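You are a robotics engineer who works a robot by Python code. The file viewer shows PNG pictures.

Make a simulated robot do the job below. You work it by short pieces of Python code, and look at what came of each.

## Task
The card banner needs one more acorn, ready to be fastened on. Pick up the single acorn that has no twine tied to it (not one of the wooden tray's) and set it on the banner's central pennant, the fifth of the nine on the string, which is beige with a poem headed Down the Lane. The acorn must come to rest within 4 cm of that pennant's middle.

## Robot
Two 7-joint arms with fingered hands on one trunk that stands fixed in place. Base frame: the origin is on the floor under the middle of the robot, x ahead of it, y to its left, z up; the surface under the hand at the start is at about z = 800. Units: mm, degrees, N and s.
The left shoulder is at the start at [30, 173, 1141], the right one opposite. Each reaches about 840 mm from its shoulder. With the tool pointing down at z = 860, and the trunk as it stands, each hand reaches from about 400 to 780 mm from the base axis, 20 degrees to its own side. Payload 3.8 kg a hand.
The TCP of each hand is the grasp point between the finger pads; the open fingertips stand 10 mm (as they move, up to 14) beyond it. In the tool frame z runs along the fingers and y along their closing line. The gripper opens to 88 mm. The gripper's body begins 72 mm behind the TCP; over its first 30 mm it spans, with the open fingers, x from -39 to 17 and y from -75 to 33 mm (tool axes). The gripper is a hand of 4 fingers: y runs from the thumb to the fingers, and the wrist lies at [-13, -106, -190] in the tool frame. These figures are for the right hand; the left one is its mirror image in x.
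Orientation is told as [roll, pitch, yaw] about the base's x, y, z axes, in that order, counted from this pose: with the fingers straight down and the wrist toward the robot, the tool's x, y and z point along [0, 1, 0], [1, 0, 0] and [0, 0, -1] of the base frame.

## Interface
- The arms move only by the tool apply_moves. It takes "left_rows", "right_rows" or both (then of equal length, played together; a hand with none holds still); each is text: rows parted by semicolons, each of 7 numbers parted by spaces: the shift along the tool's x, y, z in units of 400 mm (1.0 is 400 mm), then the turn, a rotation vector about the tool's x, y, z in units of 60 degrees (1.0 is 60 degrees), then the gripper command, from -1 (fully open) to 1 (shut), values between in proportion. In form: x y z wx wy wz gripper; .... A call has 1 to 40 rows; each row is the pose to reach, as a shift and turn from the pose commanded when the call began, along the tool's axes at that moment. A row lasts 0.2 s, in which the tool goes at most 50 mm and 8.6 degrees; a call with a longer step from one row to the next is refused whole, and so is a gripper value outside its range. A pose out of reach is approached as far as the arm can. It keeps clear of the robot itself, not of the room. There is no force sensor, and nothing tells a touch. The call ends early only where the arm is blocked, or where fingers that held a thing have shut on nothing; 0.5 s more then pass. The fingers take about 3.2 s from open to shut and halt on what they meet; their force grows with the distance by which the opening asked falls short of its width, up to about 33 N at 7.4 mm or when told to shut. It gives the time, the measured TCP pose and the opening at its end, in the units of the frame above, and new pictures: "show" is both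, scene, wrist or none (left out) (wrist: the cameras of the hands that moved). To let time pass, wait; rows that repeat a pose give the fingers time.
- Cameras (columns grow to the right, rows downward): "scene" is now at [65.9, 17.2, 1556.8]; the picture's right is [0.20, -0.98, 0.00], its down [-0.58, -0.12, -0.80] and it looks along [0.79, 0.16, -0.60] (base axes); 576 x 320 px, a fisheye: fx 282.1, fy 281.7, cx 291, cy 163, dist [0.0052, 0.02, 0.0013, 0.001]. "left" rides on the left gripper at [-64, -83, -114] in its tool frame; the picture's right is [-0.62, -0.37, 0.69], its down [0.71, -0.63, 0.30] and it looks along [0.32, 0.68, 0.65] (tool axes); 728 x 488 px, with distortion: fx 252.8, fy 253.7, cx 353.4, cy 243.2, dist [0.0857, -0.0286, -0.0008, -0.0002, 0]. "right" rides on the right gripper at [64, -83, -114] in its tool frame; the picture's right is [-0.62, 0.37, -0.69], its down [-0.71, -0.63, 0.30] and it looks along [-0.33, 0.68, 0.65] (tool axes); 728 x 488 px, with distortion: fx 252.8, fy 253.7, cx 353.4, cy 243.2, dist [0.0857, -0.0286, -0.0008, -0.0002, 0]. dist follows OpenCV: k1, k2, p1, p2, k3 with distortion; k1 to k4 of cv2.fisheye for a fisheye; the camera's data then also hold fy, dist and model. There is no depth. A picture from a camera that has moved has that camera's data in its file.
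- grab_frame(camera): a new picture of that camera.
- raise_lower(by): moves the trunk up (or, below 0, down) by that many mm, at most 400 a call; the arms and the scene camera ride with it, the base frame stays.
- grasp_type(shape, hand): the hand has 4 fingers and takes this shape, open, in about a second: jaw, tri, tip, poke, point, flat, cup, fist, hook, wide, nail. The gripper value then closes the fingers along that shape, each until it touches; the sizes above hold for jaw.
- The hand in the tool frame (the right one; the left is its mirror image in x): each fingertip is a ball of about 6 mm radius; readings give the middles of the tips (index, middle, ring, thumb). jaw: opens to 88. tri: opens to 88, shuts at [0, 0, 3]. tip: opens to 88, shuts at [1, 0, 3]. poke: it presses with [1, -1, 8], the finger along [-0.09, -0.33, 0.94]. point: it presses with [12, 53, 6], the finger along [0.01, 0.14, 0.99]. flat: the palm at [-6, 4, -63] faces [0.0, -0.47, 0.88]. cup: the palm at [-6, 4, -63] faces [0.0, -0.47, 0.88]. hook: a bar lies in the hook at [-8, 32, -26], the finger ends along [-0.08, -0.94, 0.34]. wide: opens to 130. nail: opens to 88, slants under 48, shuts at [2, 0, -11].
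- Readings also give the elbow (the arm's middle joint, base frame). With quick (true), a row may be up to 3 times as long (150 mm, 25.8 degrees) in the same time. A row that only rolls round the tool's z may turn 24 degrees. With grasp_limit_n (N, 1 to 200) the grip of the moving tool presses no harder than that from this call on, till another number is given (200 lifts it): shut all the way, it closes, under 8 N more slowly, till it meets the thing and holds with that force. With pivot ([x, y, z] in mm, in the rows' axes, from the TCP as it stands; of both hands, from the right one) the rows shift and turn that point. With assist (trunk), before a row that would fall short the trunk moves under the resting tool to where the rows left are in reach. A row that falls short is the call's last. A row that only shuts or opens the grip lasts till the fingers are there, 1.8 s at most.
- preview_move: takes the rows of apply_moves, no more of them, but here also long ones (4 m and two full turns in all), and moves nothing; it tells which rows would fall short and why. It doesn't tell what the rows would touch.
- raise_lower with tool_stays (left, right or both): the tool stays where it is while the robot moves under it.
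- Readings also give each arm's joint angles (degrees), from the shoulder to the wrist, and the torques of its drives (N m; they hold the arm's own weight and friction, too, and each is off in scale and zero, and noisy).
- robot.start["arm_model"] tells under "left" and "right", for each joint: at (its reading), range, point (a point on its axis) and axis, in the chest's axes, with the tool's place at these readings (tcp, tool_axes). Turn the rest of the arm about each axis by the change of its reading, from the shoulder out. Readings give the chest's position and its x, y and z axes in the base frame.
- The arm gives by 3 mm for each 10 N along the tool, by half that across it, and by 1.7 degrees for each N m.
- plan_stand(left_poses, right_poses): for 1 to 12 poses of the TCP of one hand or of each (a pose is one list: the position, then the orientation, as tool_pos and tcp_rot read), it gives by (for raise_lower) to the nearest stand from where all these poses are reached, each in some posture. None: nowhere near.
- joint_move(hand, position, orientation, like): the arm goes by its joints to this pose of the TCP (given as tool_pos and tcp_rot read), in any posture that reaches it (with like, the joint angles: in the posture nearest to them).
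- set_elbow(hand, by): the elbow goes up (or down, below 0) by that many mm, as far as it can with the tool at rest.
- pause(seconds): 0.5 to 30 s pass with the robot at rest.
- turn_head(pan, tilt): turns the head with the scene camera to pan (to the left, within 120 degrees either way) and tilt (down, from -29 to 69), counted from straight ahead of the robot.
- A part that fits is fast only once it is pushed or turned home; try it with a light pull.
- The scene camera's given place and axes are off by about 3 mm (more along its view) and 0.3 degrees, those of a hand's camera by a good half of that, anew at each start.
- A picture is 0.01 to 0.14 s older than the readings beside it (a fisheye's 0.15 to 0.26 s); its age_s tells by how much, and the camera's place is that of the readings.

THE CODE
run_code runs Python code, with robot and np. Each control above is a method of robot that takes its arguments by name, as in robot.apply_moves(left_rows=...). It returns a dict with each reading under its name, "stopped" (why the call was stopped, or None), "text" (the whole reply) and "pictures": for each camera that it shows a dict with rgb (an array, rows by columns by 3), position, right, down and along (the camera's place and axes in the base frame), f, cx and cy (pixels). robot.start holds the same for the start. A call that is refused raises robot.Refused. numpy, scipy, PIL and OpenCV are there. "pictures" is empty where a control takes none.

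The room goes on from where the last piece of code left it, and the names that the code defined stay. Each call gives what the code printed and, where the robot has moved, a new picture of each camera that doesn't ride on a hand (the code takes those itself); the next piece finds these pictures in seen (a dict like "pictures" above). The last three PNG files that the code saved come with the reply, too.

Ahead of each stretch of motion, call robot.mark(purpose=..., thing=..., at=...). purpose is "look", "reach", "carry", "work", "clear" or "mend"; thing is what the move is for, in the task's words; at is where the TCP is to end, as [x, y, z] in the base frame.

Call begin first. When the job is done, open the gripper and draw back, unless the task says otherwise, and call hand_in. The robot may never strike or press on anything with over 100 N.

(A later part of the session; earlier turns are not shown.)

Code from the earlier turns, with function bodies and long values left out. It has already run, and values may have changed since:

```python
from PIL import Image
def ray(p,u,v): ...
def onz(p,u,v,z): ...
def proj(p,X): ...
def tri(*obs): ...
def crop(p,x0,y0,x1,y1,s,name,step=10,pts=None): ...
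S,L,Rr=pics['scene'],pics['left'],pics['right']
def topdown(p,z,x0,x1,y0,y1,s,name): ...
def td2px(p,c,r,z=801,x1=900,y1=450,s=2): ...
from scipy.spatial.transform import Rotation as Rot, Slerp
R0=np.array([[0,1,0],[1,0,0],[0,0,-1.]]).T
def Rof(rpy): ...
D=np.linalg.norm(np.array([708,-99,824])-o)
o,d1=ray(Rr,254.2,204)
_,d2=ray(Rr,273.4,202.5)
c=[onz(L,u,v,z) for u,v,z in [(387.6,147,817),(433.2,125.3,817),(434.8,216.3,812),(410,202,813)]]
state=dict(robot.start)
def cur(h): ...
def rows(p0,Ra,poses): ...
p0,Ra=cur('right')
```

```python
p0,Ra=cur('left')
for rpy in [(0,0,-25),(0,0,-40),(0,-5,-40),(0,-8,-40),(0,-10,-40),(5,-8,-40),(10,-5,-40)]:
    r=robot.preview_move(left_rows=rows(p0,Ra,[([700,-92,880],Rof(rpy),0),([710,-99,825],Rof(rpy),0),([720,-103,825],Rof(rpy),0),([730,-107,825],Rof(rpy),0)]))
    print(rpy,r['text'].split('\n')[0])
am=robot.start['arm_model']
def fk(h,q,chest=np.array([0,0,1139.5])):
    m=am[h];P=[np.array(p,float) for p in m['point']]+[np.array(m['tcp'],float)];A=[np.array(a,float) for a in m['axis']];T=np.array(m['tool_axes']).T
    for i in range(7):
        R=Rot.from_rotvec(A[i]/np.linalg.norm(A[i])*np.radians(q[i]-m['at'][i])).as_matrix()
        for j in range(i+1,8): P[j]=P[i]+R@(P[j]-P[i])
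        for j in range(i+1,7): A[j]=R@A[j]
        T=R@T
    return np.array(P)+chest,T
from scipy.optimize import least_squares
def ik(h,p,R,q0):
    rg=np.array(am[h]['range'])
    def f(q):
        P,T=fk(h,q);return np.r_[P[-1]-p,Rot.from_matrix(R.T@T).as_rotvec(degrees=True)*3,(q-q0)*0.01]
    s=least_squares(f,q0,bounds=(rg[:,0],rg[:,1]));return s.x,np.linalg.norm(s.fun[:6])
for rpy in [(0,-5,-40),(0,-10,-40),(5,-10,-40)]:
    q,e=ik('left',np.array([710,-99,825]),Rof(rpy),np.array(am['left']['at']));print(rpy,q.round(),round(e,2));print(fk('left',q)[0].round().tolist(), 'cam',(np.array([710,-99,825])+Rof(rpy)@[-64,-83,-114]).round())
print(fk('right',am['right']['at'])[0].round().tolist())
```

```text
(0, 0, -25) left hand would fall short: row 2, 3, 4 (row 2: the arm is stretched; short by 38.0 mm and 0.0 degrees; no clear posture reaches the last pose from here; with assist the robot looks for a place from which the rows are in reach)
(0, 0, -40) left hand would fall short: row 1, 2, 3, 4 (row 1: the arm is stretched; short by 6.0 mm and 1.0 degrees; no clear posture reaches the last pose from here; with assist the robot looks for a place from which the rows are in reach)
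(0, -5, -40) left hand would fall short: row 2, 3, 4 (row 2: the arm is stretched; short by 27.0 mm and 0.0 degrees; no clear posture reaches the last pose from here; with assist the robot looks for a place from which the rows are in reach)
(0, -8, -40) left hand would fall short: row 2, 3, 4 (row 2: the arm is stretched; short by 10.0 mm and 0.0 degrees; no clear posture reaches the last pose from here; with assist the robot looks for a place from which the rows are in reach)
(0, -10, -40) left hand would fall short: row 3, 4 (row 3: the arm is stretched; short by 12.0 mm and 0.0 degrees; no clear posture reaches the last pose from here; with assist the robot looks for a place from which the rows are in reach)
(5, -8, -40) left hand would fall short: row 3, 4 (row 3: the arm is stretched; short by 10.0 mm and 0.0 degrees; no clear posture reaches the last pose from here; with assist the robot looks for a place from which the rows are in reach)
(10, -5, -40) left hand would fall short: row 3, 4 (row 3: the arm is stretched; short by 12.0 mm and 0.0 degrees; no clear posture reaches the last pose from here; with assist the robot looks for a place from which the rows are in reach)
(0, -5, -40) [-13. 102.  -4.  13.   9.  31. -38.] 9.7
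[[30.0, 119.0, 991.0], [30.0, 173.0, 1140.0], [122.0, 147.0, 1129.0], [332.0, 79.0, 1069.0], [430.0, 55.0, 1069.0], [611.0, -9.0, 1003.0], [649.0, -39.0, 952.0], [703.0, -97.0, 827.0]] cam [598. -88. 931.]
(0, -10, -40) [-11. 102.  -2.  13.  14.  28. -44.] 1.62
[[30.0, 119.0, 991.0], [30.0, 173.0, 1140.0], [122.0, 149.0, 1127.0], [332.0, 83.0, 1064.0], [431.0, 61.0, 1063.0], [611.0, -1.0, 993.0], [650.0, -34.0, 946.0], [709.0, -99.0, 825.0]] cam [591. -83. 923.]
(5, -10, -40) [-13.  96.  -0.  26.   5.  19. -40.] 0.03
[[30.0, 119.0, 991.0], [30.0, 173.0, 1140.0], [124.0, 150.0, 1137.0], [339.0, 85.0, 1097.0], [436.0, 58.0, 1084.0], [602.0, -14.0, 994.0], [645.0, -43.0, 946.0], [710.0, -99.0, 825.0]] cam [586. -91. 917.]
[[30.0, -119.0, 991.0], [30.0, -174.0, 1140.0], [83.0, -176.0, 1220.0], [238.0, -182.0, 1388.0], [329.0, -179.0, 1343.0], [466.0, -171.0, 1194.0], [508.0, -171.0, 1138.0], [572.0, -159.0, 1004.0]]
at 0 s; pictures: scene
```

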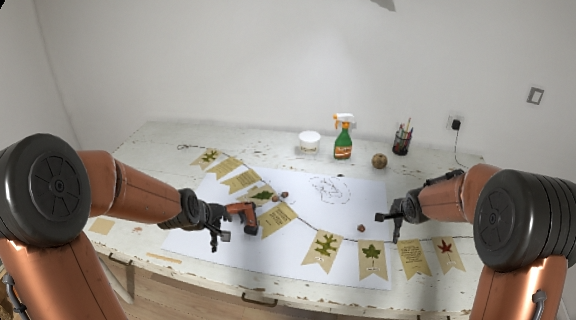

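```python
def g_of(w): return 1-2*w/88
def path(p0,Ra,p1,Rb,g0,g1,n,arc=0):
    sl=Slerp([0,1],Rot.from_matrix([Ra,Rb]));out=[]
    for i in range(1,n+1):
        t=i/n;s=3*t*t-2*t**3
        out.append((p0+(np.array(p1)-p0)*s+np.array([0,0,arc*4*s*(1-s)]),sl(s).as_matrix(),g0+(g1-g0)*min(1,t*1.2)))
    return out
Rg=Rof((14,-8,-41))
grasp=np.array([709.5,-98.5,823])-Rg@[0,0,5]
pre=grasp-Rg@[0,0,55]
print(grasp,pre)
p0,Ra=cur('left')
P=path(p0,Ra,pre,Rg,-1,g_of(42),16,arc=20)
print(robot.preview_move(left_rows=rows(p0,Ra,P+[(grasp,Rg,0),(grasp+[6,-3,-4],Rg,0)]))['text'])
q=np.array(am['left']['at'])
Rp,RR=cur('right')
rpts=np.array([Rp+RR@v for v in ([64,-83,-114],[5,49,2],[0,-50,1],[10,20,-60],[10,-40,-70])])
def segd(a,b,p):
    t=np.clip((p-a)@(b-a)/((b-a)@(b-a)),0,1);return np.linalg.norm(a+t*(b-a)-p)
for p,R,g in P[7:]+[(grasp,Rg,0)]:
    q,e=ik('left',p,R,q);J=fk('left',q)[0];cam=p+R@[-64,-83,-114]
    print(q.round(),round(e,1),'arm',round(min(segd(J[i],J[i+1],x) for i in range(3,7) for x in rpts)),'cam',round(min(np.linalg.norm(cam-x) for x in rpts)))
```

```text
[708.1968484  -98.96993587 827.80426437] [ 693.8621808  -104.13923046  880.6511725 ]
every row is in reach
left fingertips at the last pose, as now bent (base frame): [[748.0, -137.0, 828.0], [758.0, -127.0, 831.0], [766.0, -117.0, 837.0], [677.0, -69.0, 816.0]]
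[-24.  43. -22. 106.   2.  -7. -18.] 0.0 arm 204 cam 150
[-25.  49. -20.  99.   1.  -6. -19.] 0.0 arm 176 cam 129
[-25.  55. -19.  92.   1.  -5. -19.] 0.0 arm 152 cam 118
[-25.  61. -18.  83.   0.  -3. -20.] 0.0 arm 131 cam 119
[-25.  67. -17.  75.  -1.  -0. -21.] 0.0 arm 114 cam 97
[-25.  73. -15.  66.  -1.   2. -22.] 0.0 arm 101 cam 83
[-24.  77. -14.  58.  -2.   5. -23.] 0.0 arm 92 cam 77
[-23.  81. -14.  53.  -3.   8. -23.] 0.0 arm 87 cam 76
[-23.  82. -13.  50.  -3.   9. -24.] 0.0 arm 85 cam 76
[-18.  93. -11.  35.  -3.  12. -27.] 0.0 arm 107 cam 114
at 0 s; pictures: scene
```

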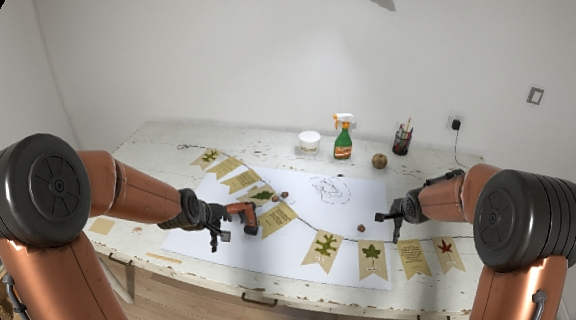

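```python
pre=np.array([704,-92,876.])
P=path(p0,Ra,pre,Rg,-1,g_of(42),16,arc=8)
robot.mark(purpose='reach',thing='the single acorn with no twine',at=grasp.round().tolist())
r=robot.apply_moves(left_rows=rows(p0,Ra,P),show='both');state.update(r);print(r['text'])
L1=robot.grab_frame(camera='left')['pictures']['left'];R1=robot.grab_frame(camera='right')['pictures']['right']
for n,p in (('l1',L1),('r1',R1)):
    Image.fromarray(p['rgb']).resize((1456,976),Image.LANCZOS).save(n+'.png')
print(proj(L1,[709.5,-98.5,823]))
```

```text
clock: 3.8
left_tool_pos: [704.4, -92.4, 876.6]
left_tcp_rot: [14.1, -8.2, -41.0]
left_grip_width: 40.5
left_shape: jaw
left_fingertips: [[-5.1, 27.2, 3.1], [9.8, 26.8, 3.2], [23.0, 28.2, 0.1], [-0.3, -27.6, 3.8]]
left_joint angles: [-20.4, 82.8, -10.6, 47.9, -5.8, 9.3, -24.3]
left_joint torques: [-3.75, -24.34, -0.03, -5.17, 0.22, -0.59, 0.09]
left_elbow: [337.4, 74.0, 1181.7]
right_tool_pos: [572.3, -159.6, 1005.3]
right_tcp_rot: [0.0, 0.0, -0.1]
right_grip_width: 87.6
right_shape: jaw
right_fingertips: [[4.5, 49.5, 1.7], [-8.5, 49.9, 3.3], [-23.1, 50.2, -0.1], [0.5, -49.5, 0.8]]
right_joint angles: [-24.8, 37.6, -29.5, 103.6, -22.9, 6.3, 21.8]
right_joint torques: [-4.75, -8.77, -0.61, -5.75, -0.09, -0.54, 0.19]
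right_elbow: [236.4, -182.8, 1390.1]
left joints allow a turn about the tool's z of: [20.0, -20.0]
trunk travel left (down, up): [-148.0, 442.0]
chest position: [0.3, 0.2, 1139.5]
chest axes: [[1.0, 0.0, -0.0004], [0.0, 1.0, 0.0], [0.0004, 0.0, 1.0]]
head pan, tilt: [11.4, 36.6]
[[425.34493745 287.95943513]]
at 4 s; pictures: scene, l1.png, r1.png
```

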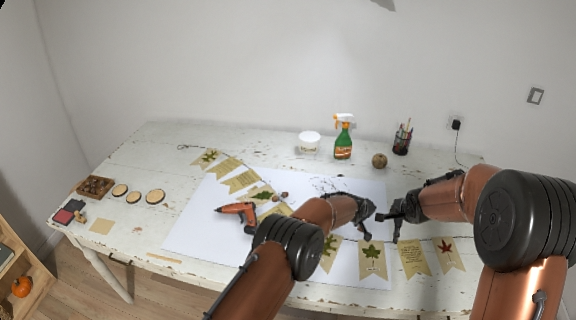

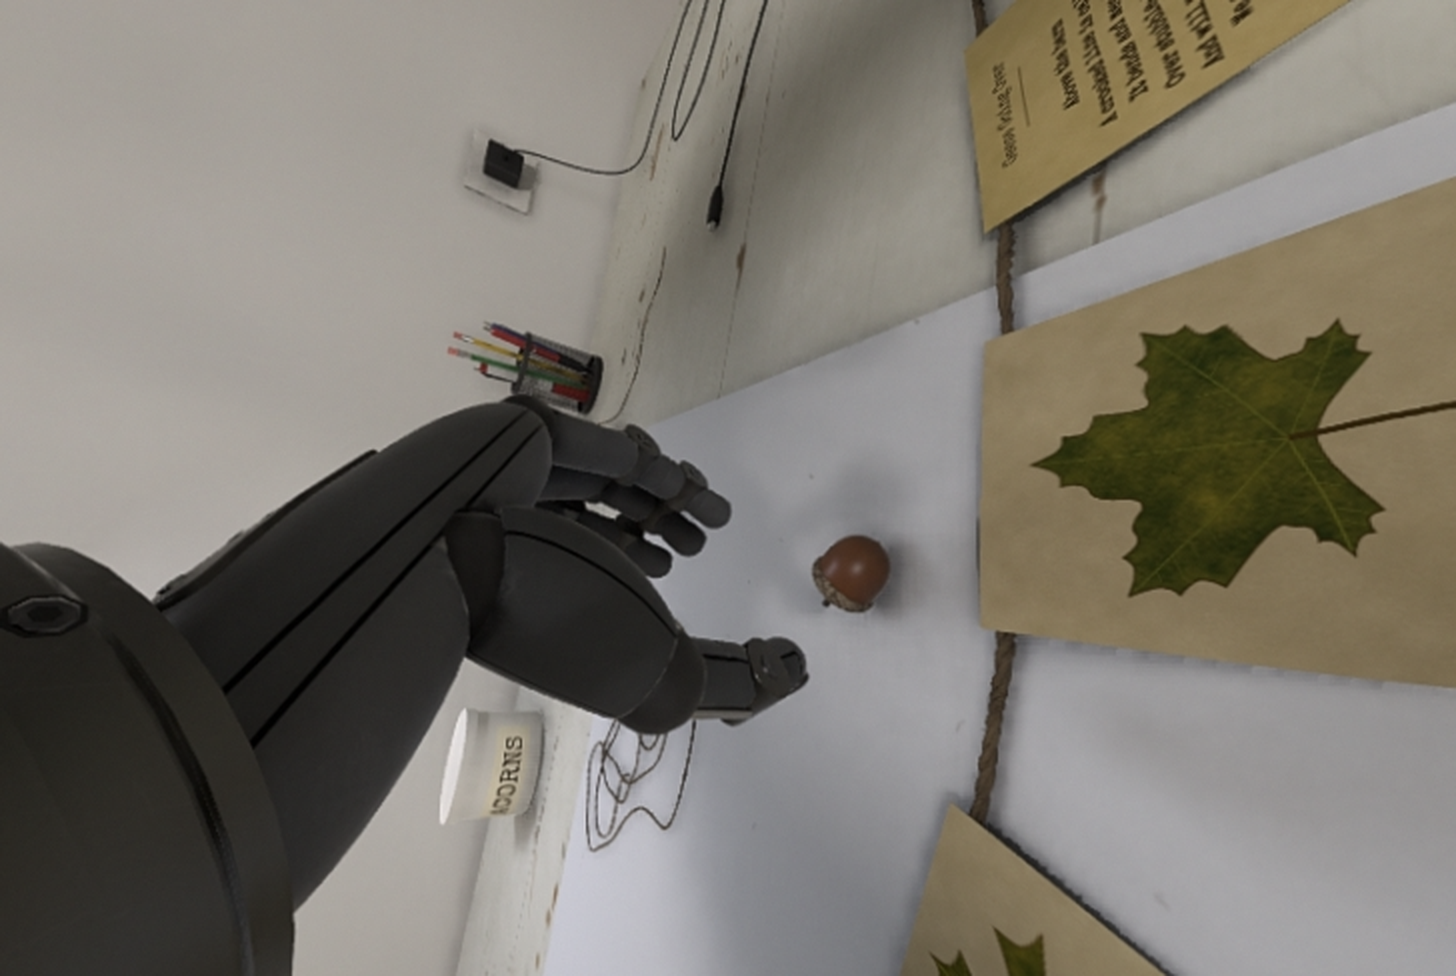

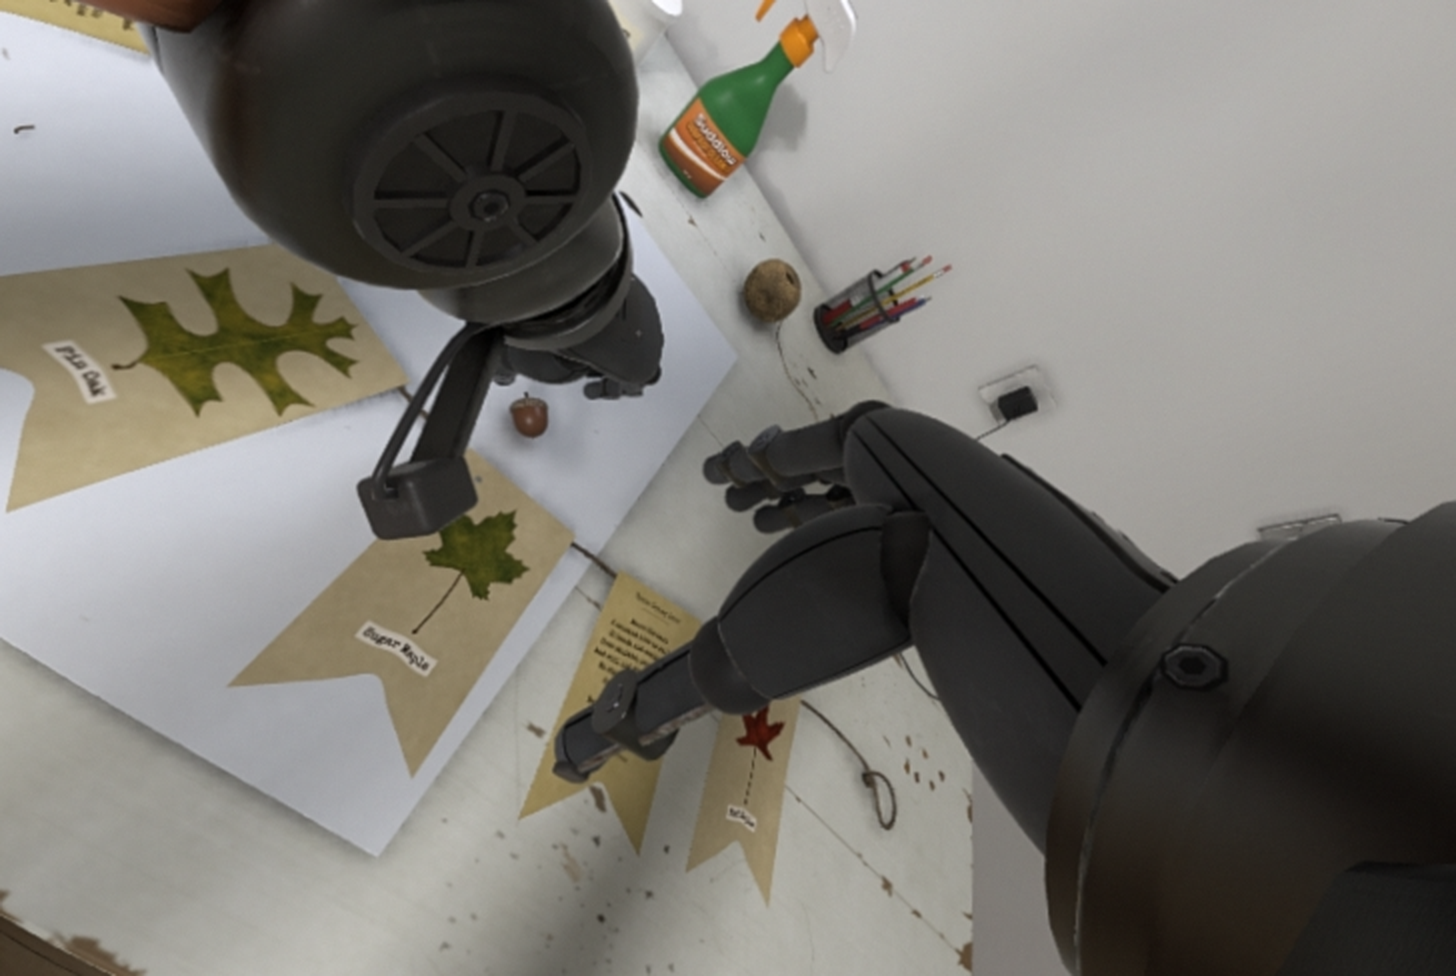

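```python
crop(L1,390,250,465,325,12,'a.png')
print(L1['position'])
print('p6TR',tri(td2px(L,1013,423),(L1,476,401)),tri(td2px(Rr,976,438),(L1,476,401)))
print('acorn',tri((Rr,264.3,208.4),(L1,425.3,286.4)),tri((S,360.8,227.7),(L1,425.3,286.4)))
print('stem',tri((Rr,262.4,196),(L1,412.5,302)))
for z in (821,823,825):
    print(z,[onz(L1,u,v,z).round(1)[:2] for u,v in [(425.3,286.4),(412.5,302),(440,270)]])
topdown(L1,811,620,900,-220,80,4,'b.png')
topdown(L,811,620,900,-220,80,4,'c.png')
```

```text
[571.6 -96.3 956.8]
p6TR (array([670.79266553, -43.00220878, 817.59477885]), [1.4, 1.4]) (array([678.90523044, -38.4518186 , 803.95589968]), [0.2, 0.2])
acorn (array([709.84820359, -98.92946938, 822.88679206]), [0.6, 0.6]) (array([ 744.31677737, -100.89773242,  790.39283138]), [0.8, 0.8])
stem (array([726.28829184, -85.53901125, 817.90002457]), [0.9, 0.9])
821 [array([711.8, -99.6]), array([723. , -86.6]), array([ 699.9, -112.2])]
823 [array([709.7, -99.6]), array([720.8, -86.8]), array([ 698., -112.])]
825 [array([707.6, -99.5]), array([718.5, -86.9]), array([ 696.1, -111.7])]
at 4 s; pictures: a.png, b.png, c.png
```

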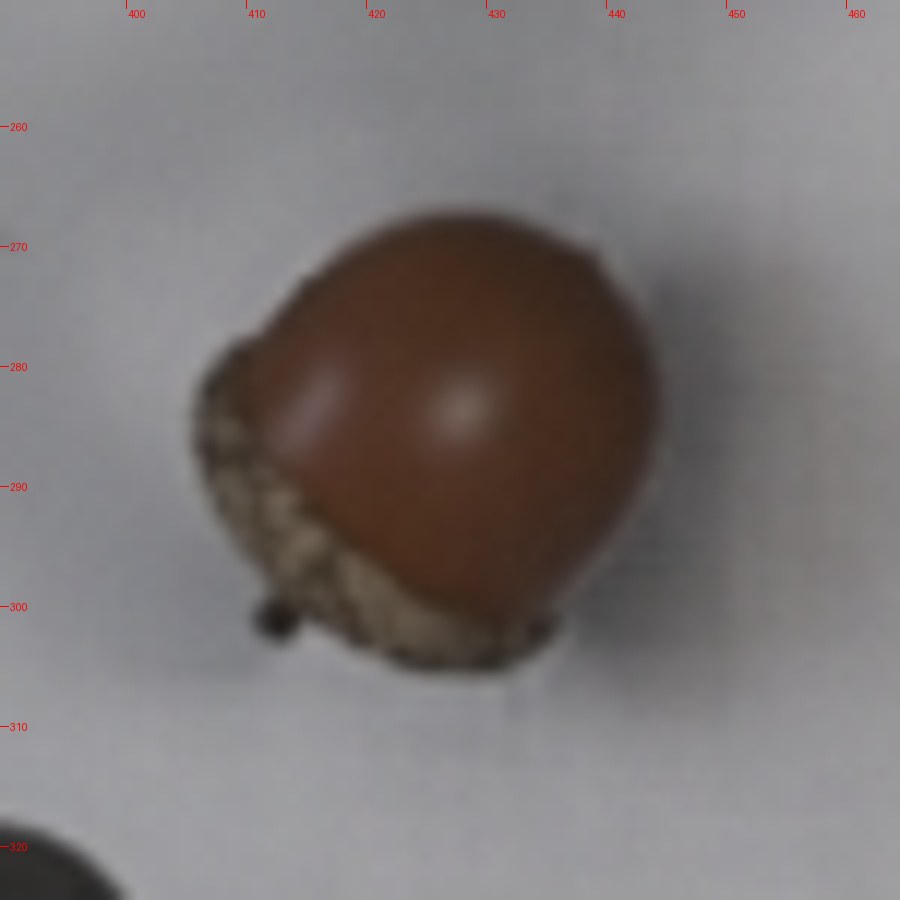

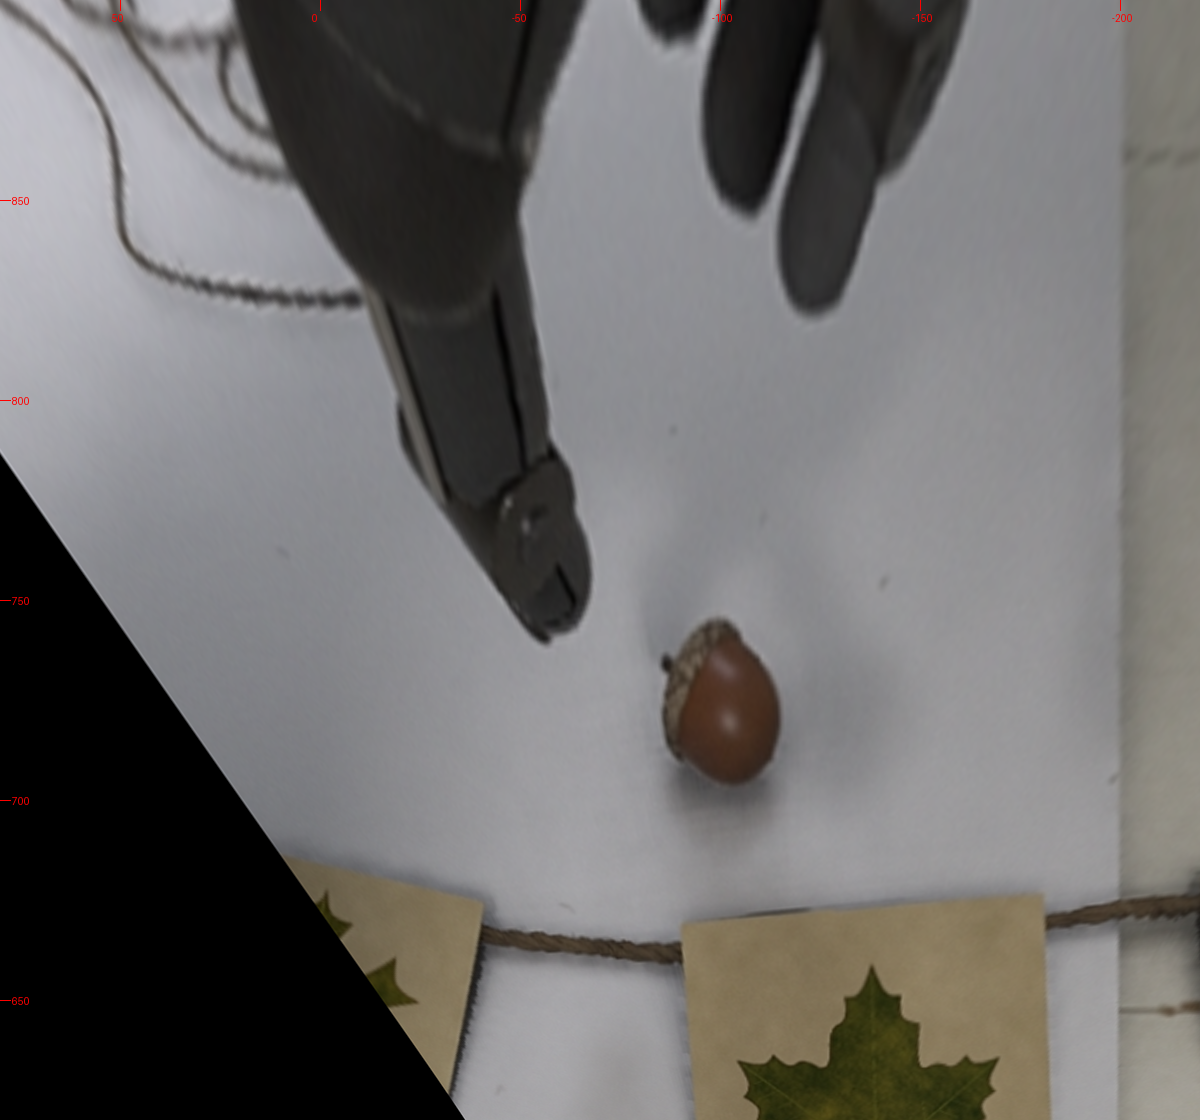

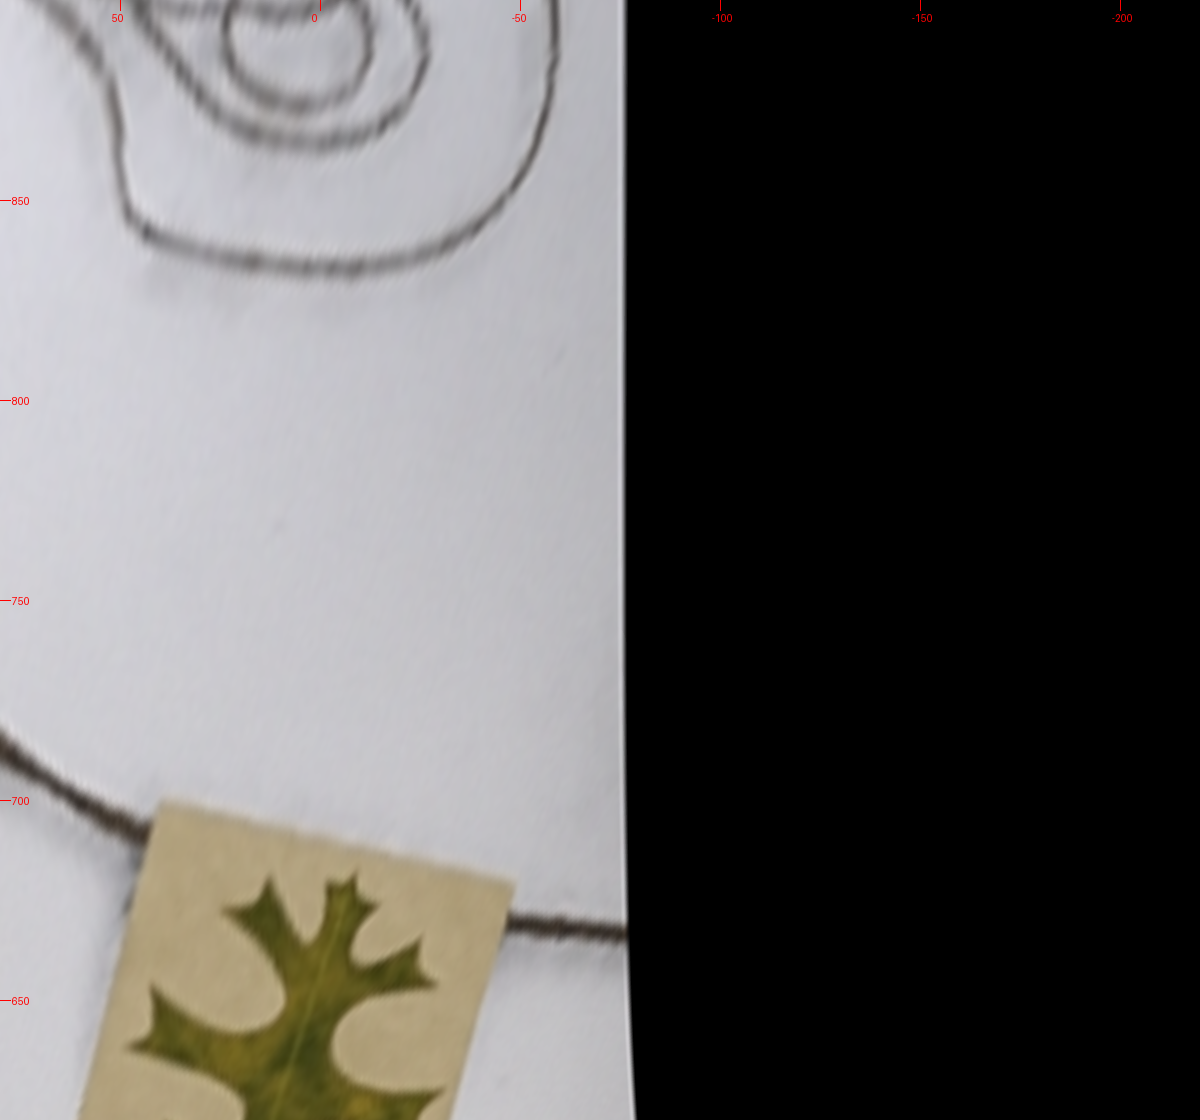

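```python
ac=np.array([710.5,-99.2,823.2])
grasp=ac-Rg@[0.5,0,3.3]
P=path(pre,Rg,grasp,Rg,g_of(42),g_of(42),6)
r=robot.apply_moves(left_rows=rows(pre,Rg,P));state.update(r);print('\n'.join(r['text'].split('\n')[:10]),r['stopped'],grasp)
L2=robot.grab_frame(camera='left')['pictures']['left'];R2=robot.grab_frame(camera='right')['pictures']['right']
p,R=cur('left');tips=[p+R@t for t in np.array(state['left_fingertips'])];print(np.round(tips,1))
crop(L2,300,210,450,380,6,'a.png',pts=proj(L2,tips+[ac]))
crop(R2,220,160,320,260,8,'b.png',pts=proj(R2,tips+[ac]))
```

```text
clock: 5.5
left_tool_pos: [710.1, -100.4, 826.5]
left_tcp_rot: [14.1, -8.2, -41.0]
left_grip_width: 40.5
left_shape: jaw
left_fingertips: [[-5.1, 27.2, 3.1], [9.8, 26.8, 3.2], [23.0, 28.2, 0.1], [-0.3, -27.6, 3.8]]
left_joint angles: [-18.0, 93.7, -9.8, 33.9, -6.1, 12.1, -24.8]
left_joint torques: [-3.75, -24.64, -0.16, -5.43, 0.24, -0.57, 0.13]
left_elbow: [335.0, 67.9, 1117.1]
right_tool_pos: [572.3, -159.6, 1005.3] None [709.33433947 -99.88734785 826.25103072]
[[ 728.1 -121.6  826.2]
 [ 736.9 -110.1  829.6]
 [ 745.2 -101.3  836. ]
 [ 690.3  -82.4  818.8]]
at 5 s; pictures: scene, a.png, b.png
```

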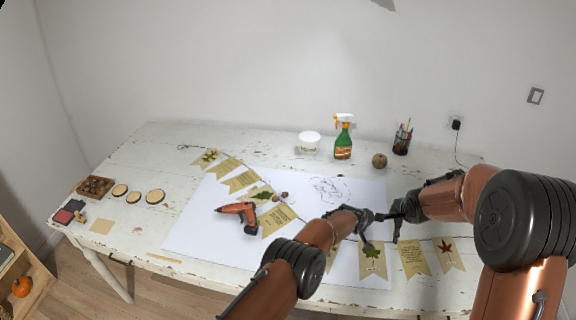

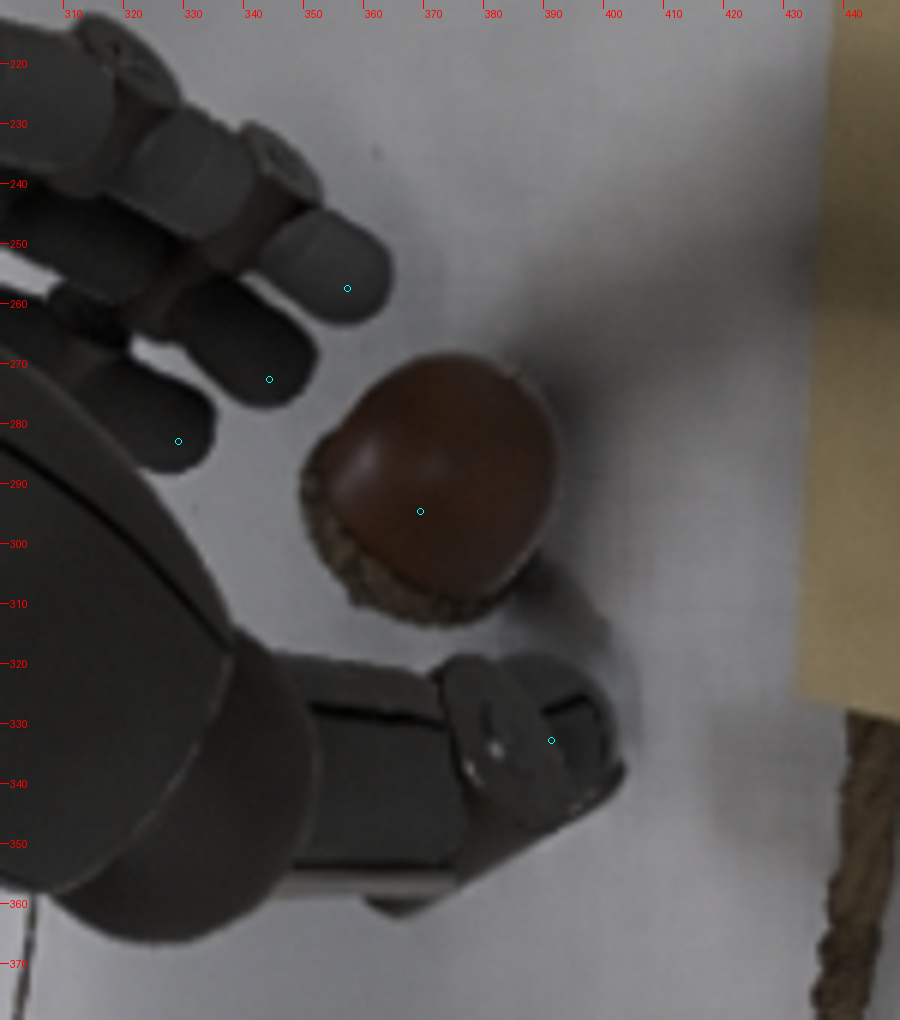

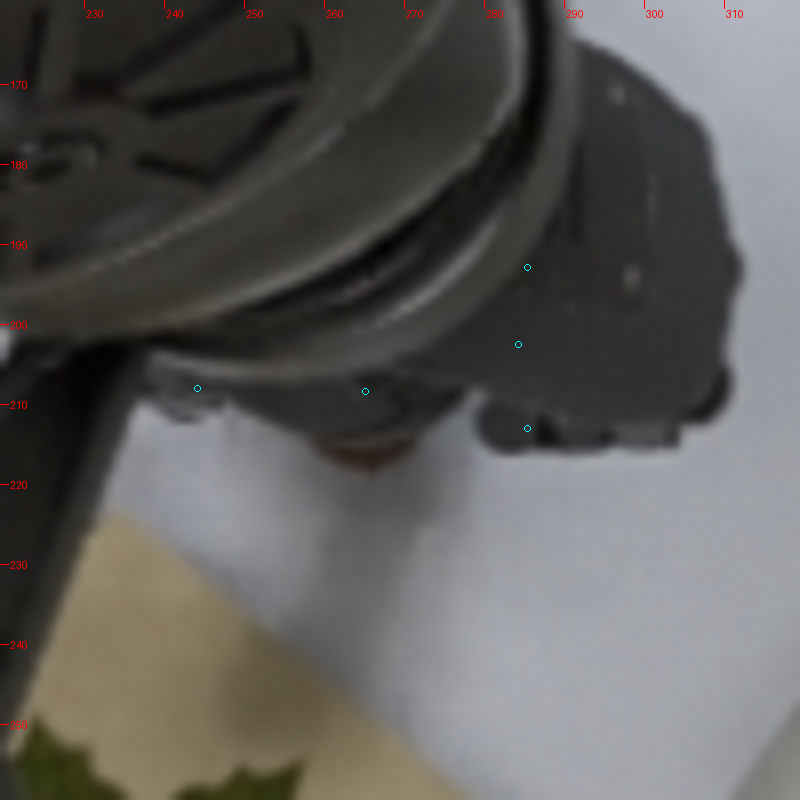

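```python
def tdp(p,c,r): return proj(p,[900-r/4,80-c/4,811])[0]
for off in ([0,0],[1,3.5]):
    o=np.array(off)
    X,e=tri((L1,*(np.array([425.3,286.2])+o)),(L2,*(np.array([371,290.8])+o)))
    print('acorn',X.round(1),e,'tool',(R.T@(X-p)).round(1))
    print('tip',tri((L1,*(np.array([438.8,270.7])+o)),(L2,*(np.array([385.3,272])+o))))
    print('speck',tri((L1,*(tdp(L1,883,582)+o)),(L2,*(np.array([362.3,235])+o))))
    print('speck2',tri((L1,*(tdp(L1,673,430)+o)),(L2,*(np.array([332,294])+o))))
    print('p7TL',tri((L1,*(tdp(L1,682,925)+o)),(L2,*(np.array([432,326])+o))))
```

```text
acorn [ 711.4 -100.7  821.8] [1.0, 1.0] tool [-0.6  0.5  4.9]
tip (array([ 702.89803377, -113.0454359 ,  819.18117464]), [1.2, 1.2])
speck (array([ 756.40915168, -142.26486557,  809.52787152]), [1.1, 1.1])
speck2 (array([794.97201529, -89.21735694, 809.66090073]), [1.1, 1.1])
p7TL (array([667.03287167, -91.18455934, 814.04402476]), [0.6, 0.6])
acorn [711.  -98.5 820.8] [1.2, 1.2] tool [ 0.6 -1.3  5.9]
tip (array([ 702.48391324, -110.91453766,  818.34838446]), [1.3, 1.3])
speck (array([ 755.51400491, -139.29631468,  808.55332693]), [1.2, 1.2])
speck2 (array([794.32950973, -86.08447699, 808.29548709]), [1.3, 1.3])
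p7TL (array([667.05353737, -89.49805098, 813.05937887]), [0.8, 0.8])
at 5 s; pictures: none, as the robot has not moved
```

```python
g2=grasp+np.array([0,0.3,-2.0])
r=robot.apply_moves(left_rows=rows(grasp,Rg,[(g2,Rg,g_of(34)),(g2,Rg,1)]),grasp_limit_n=8);state.update(r);print('\n'.join(r['text'].split('\n')[:9]),r['stopped'])
L3=robot.grab_frame(camera='left')['pictures']['left']
p,R=cur('left');tips=[p+R@t for t in np.array(state['left_fingertips'])];print(np.round(tips,1))
crop(L3,300,210,450,380,6,'a.png',pts=proj(L3,tips))
```

```text
clock: 7.3
left_tool_pos: [709.3, -98.8, 826.4]
left_tcp_rot: [14.1, -8.2, -41.0]
left_grip_width: 17.5
left_shape: jaw
left_fingertips: [[-4.9, 10.8, 2.2], [8.8, 15.1, 2.6], [22.3, 7.6, 0.1], [0.1, -12.9, 2.4]]
left_joint angles: [-17.9, 93.7, -9.8, 34.3, -6.1, 11.7, -24.9]
left_joint torques: [-3.47, -22.89, -0.31, -5.43, 0.21, -0.37, 0.1]
left_elbow: [335.0, 67.9, 1117.1] None
[[ 715.  -109.3  824.6]
 [ 726.6 -101.7  828.2]
 [ 728.6  -86.9  832.8]
 [ 700.4  -90.1  822.3]]
at 7 s; pictures: scene, a.png
```

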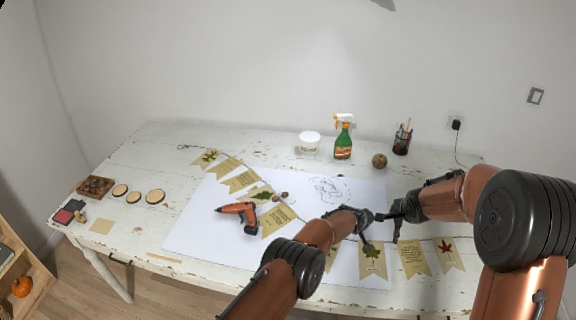

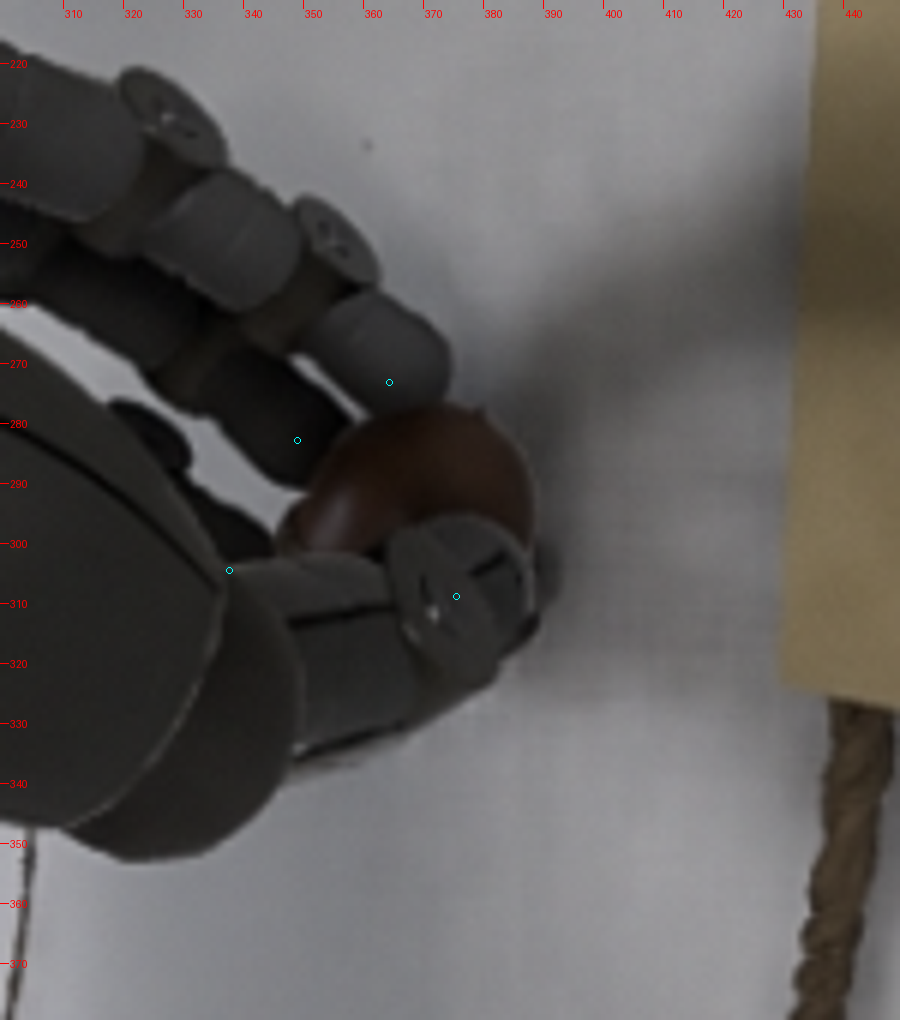

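```python
R3=robot.grab_frame(camera='right')['pictures']['right']
r=robot.grab_frame(camera='left');L3=r['pictures']['left'];print(r['text'][:500])
def bright(p,g=0.55):
    q=dict(p);q['rgb']=(255*(p['rgb']/255.)**g).astype(np.uint8);return q
crop(bright(R3),230,180,310,250,10,'b.png',pts=proj(R3,tips))
crop(bright(L3),320,245,410,345,10,'a.png',pts=proj(L3,tips))
crop(bright(L2),320,245,410,345,10,'c.png')
```

```text
taken
at 7 s; pictures: b.png, a.png, c.png
```

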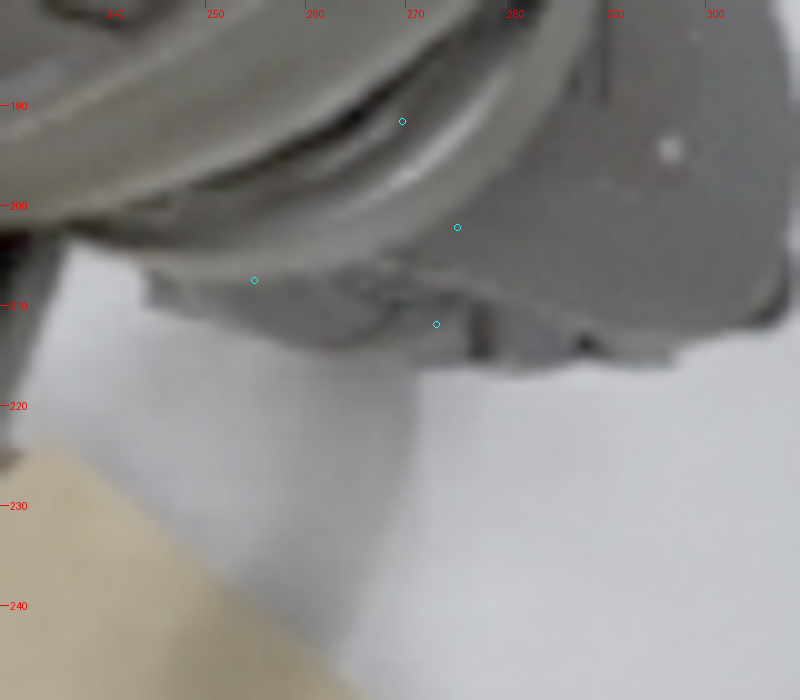

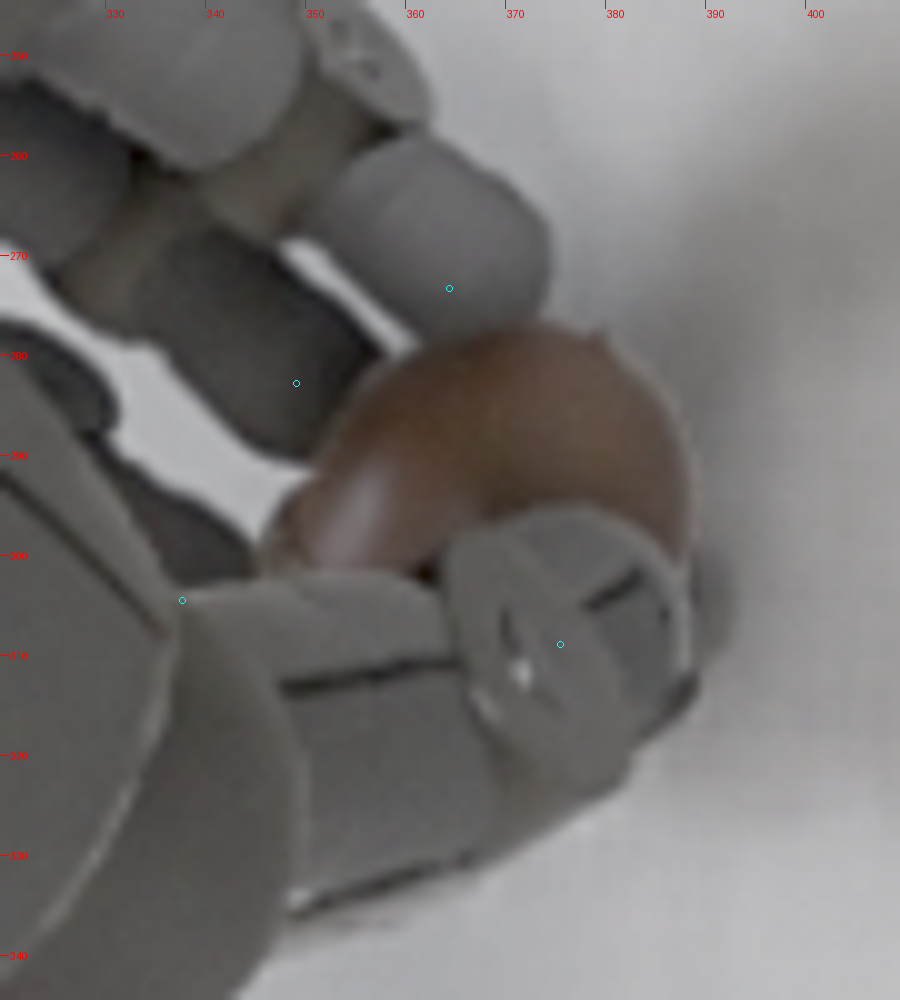

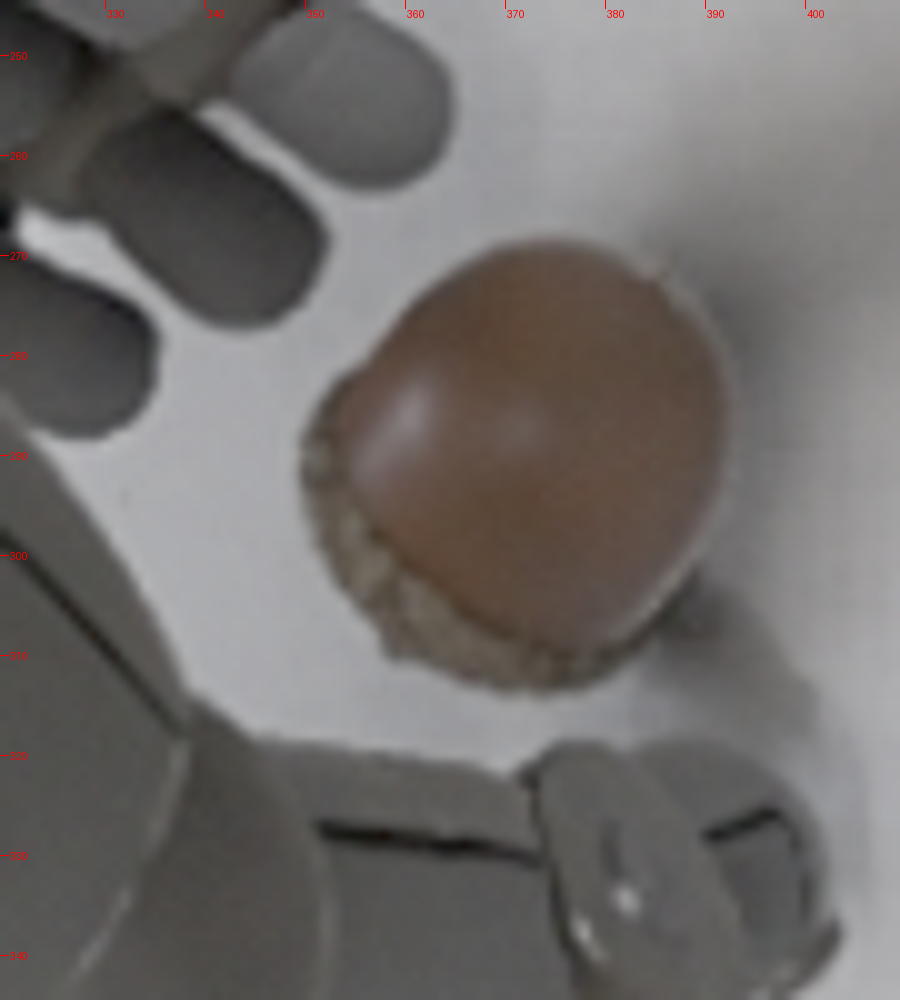

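```python
robot.mark(purpose='carry',thing='the acorn, to the central pennant headed Down the Lane',at=[710,198,829])
up=g2+[0,0,26]
r=robot.apply_moves(left_rows=rows(g2,Rg,[(g2+[0,0,dz],Rg,1) for dz in (4,10,18,26)]));state.update(r);print('\n'.join(r['text'].split('\n')[:9]),r['stopped'])
L4=robot.grab_frame(camera='left')['pictures']['left']
p,R=cur('left');tips=[p+R@t for t in np.array(state['left_fingertips'])]
crop(bright(L4),320,245,410,345,10,'a.png',pts=proj(L4,tips))
Image.fromarray(L4['rgb']).save('b.png')
```

```text
clock: 8.5
left_tool_pos: [709.2, -99.0, 849.7]
left_tcp_rot: [14.2, -8.2, -41.0]
left_grip_width: 0.1
left_shape: jaw
left_fingertips: [[-5.2, 4.1, 4.1], [8.7, 7.5, 4.3], [23.0, 1.9, -0.3], [-0.6, -6.9, 3.2]]
left_joint angles: [-19.2, 89.2, -10.3, 39.4, -6.0, 11.3, -24.2]
left_joint torques: [-3.99, -23.54, -0.13, -5.77, 0.22, -0.44, 0.12]
left_elbow: [336.4, 67.0, 1145.9] stopped in row 4 (left hand): the held thing left the tool; the commanded pose is now the measured one
at 9 s; pictures: scene, a.png, b.png
```

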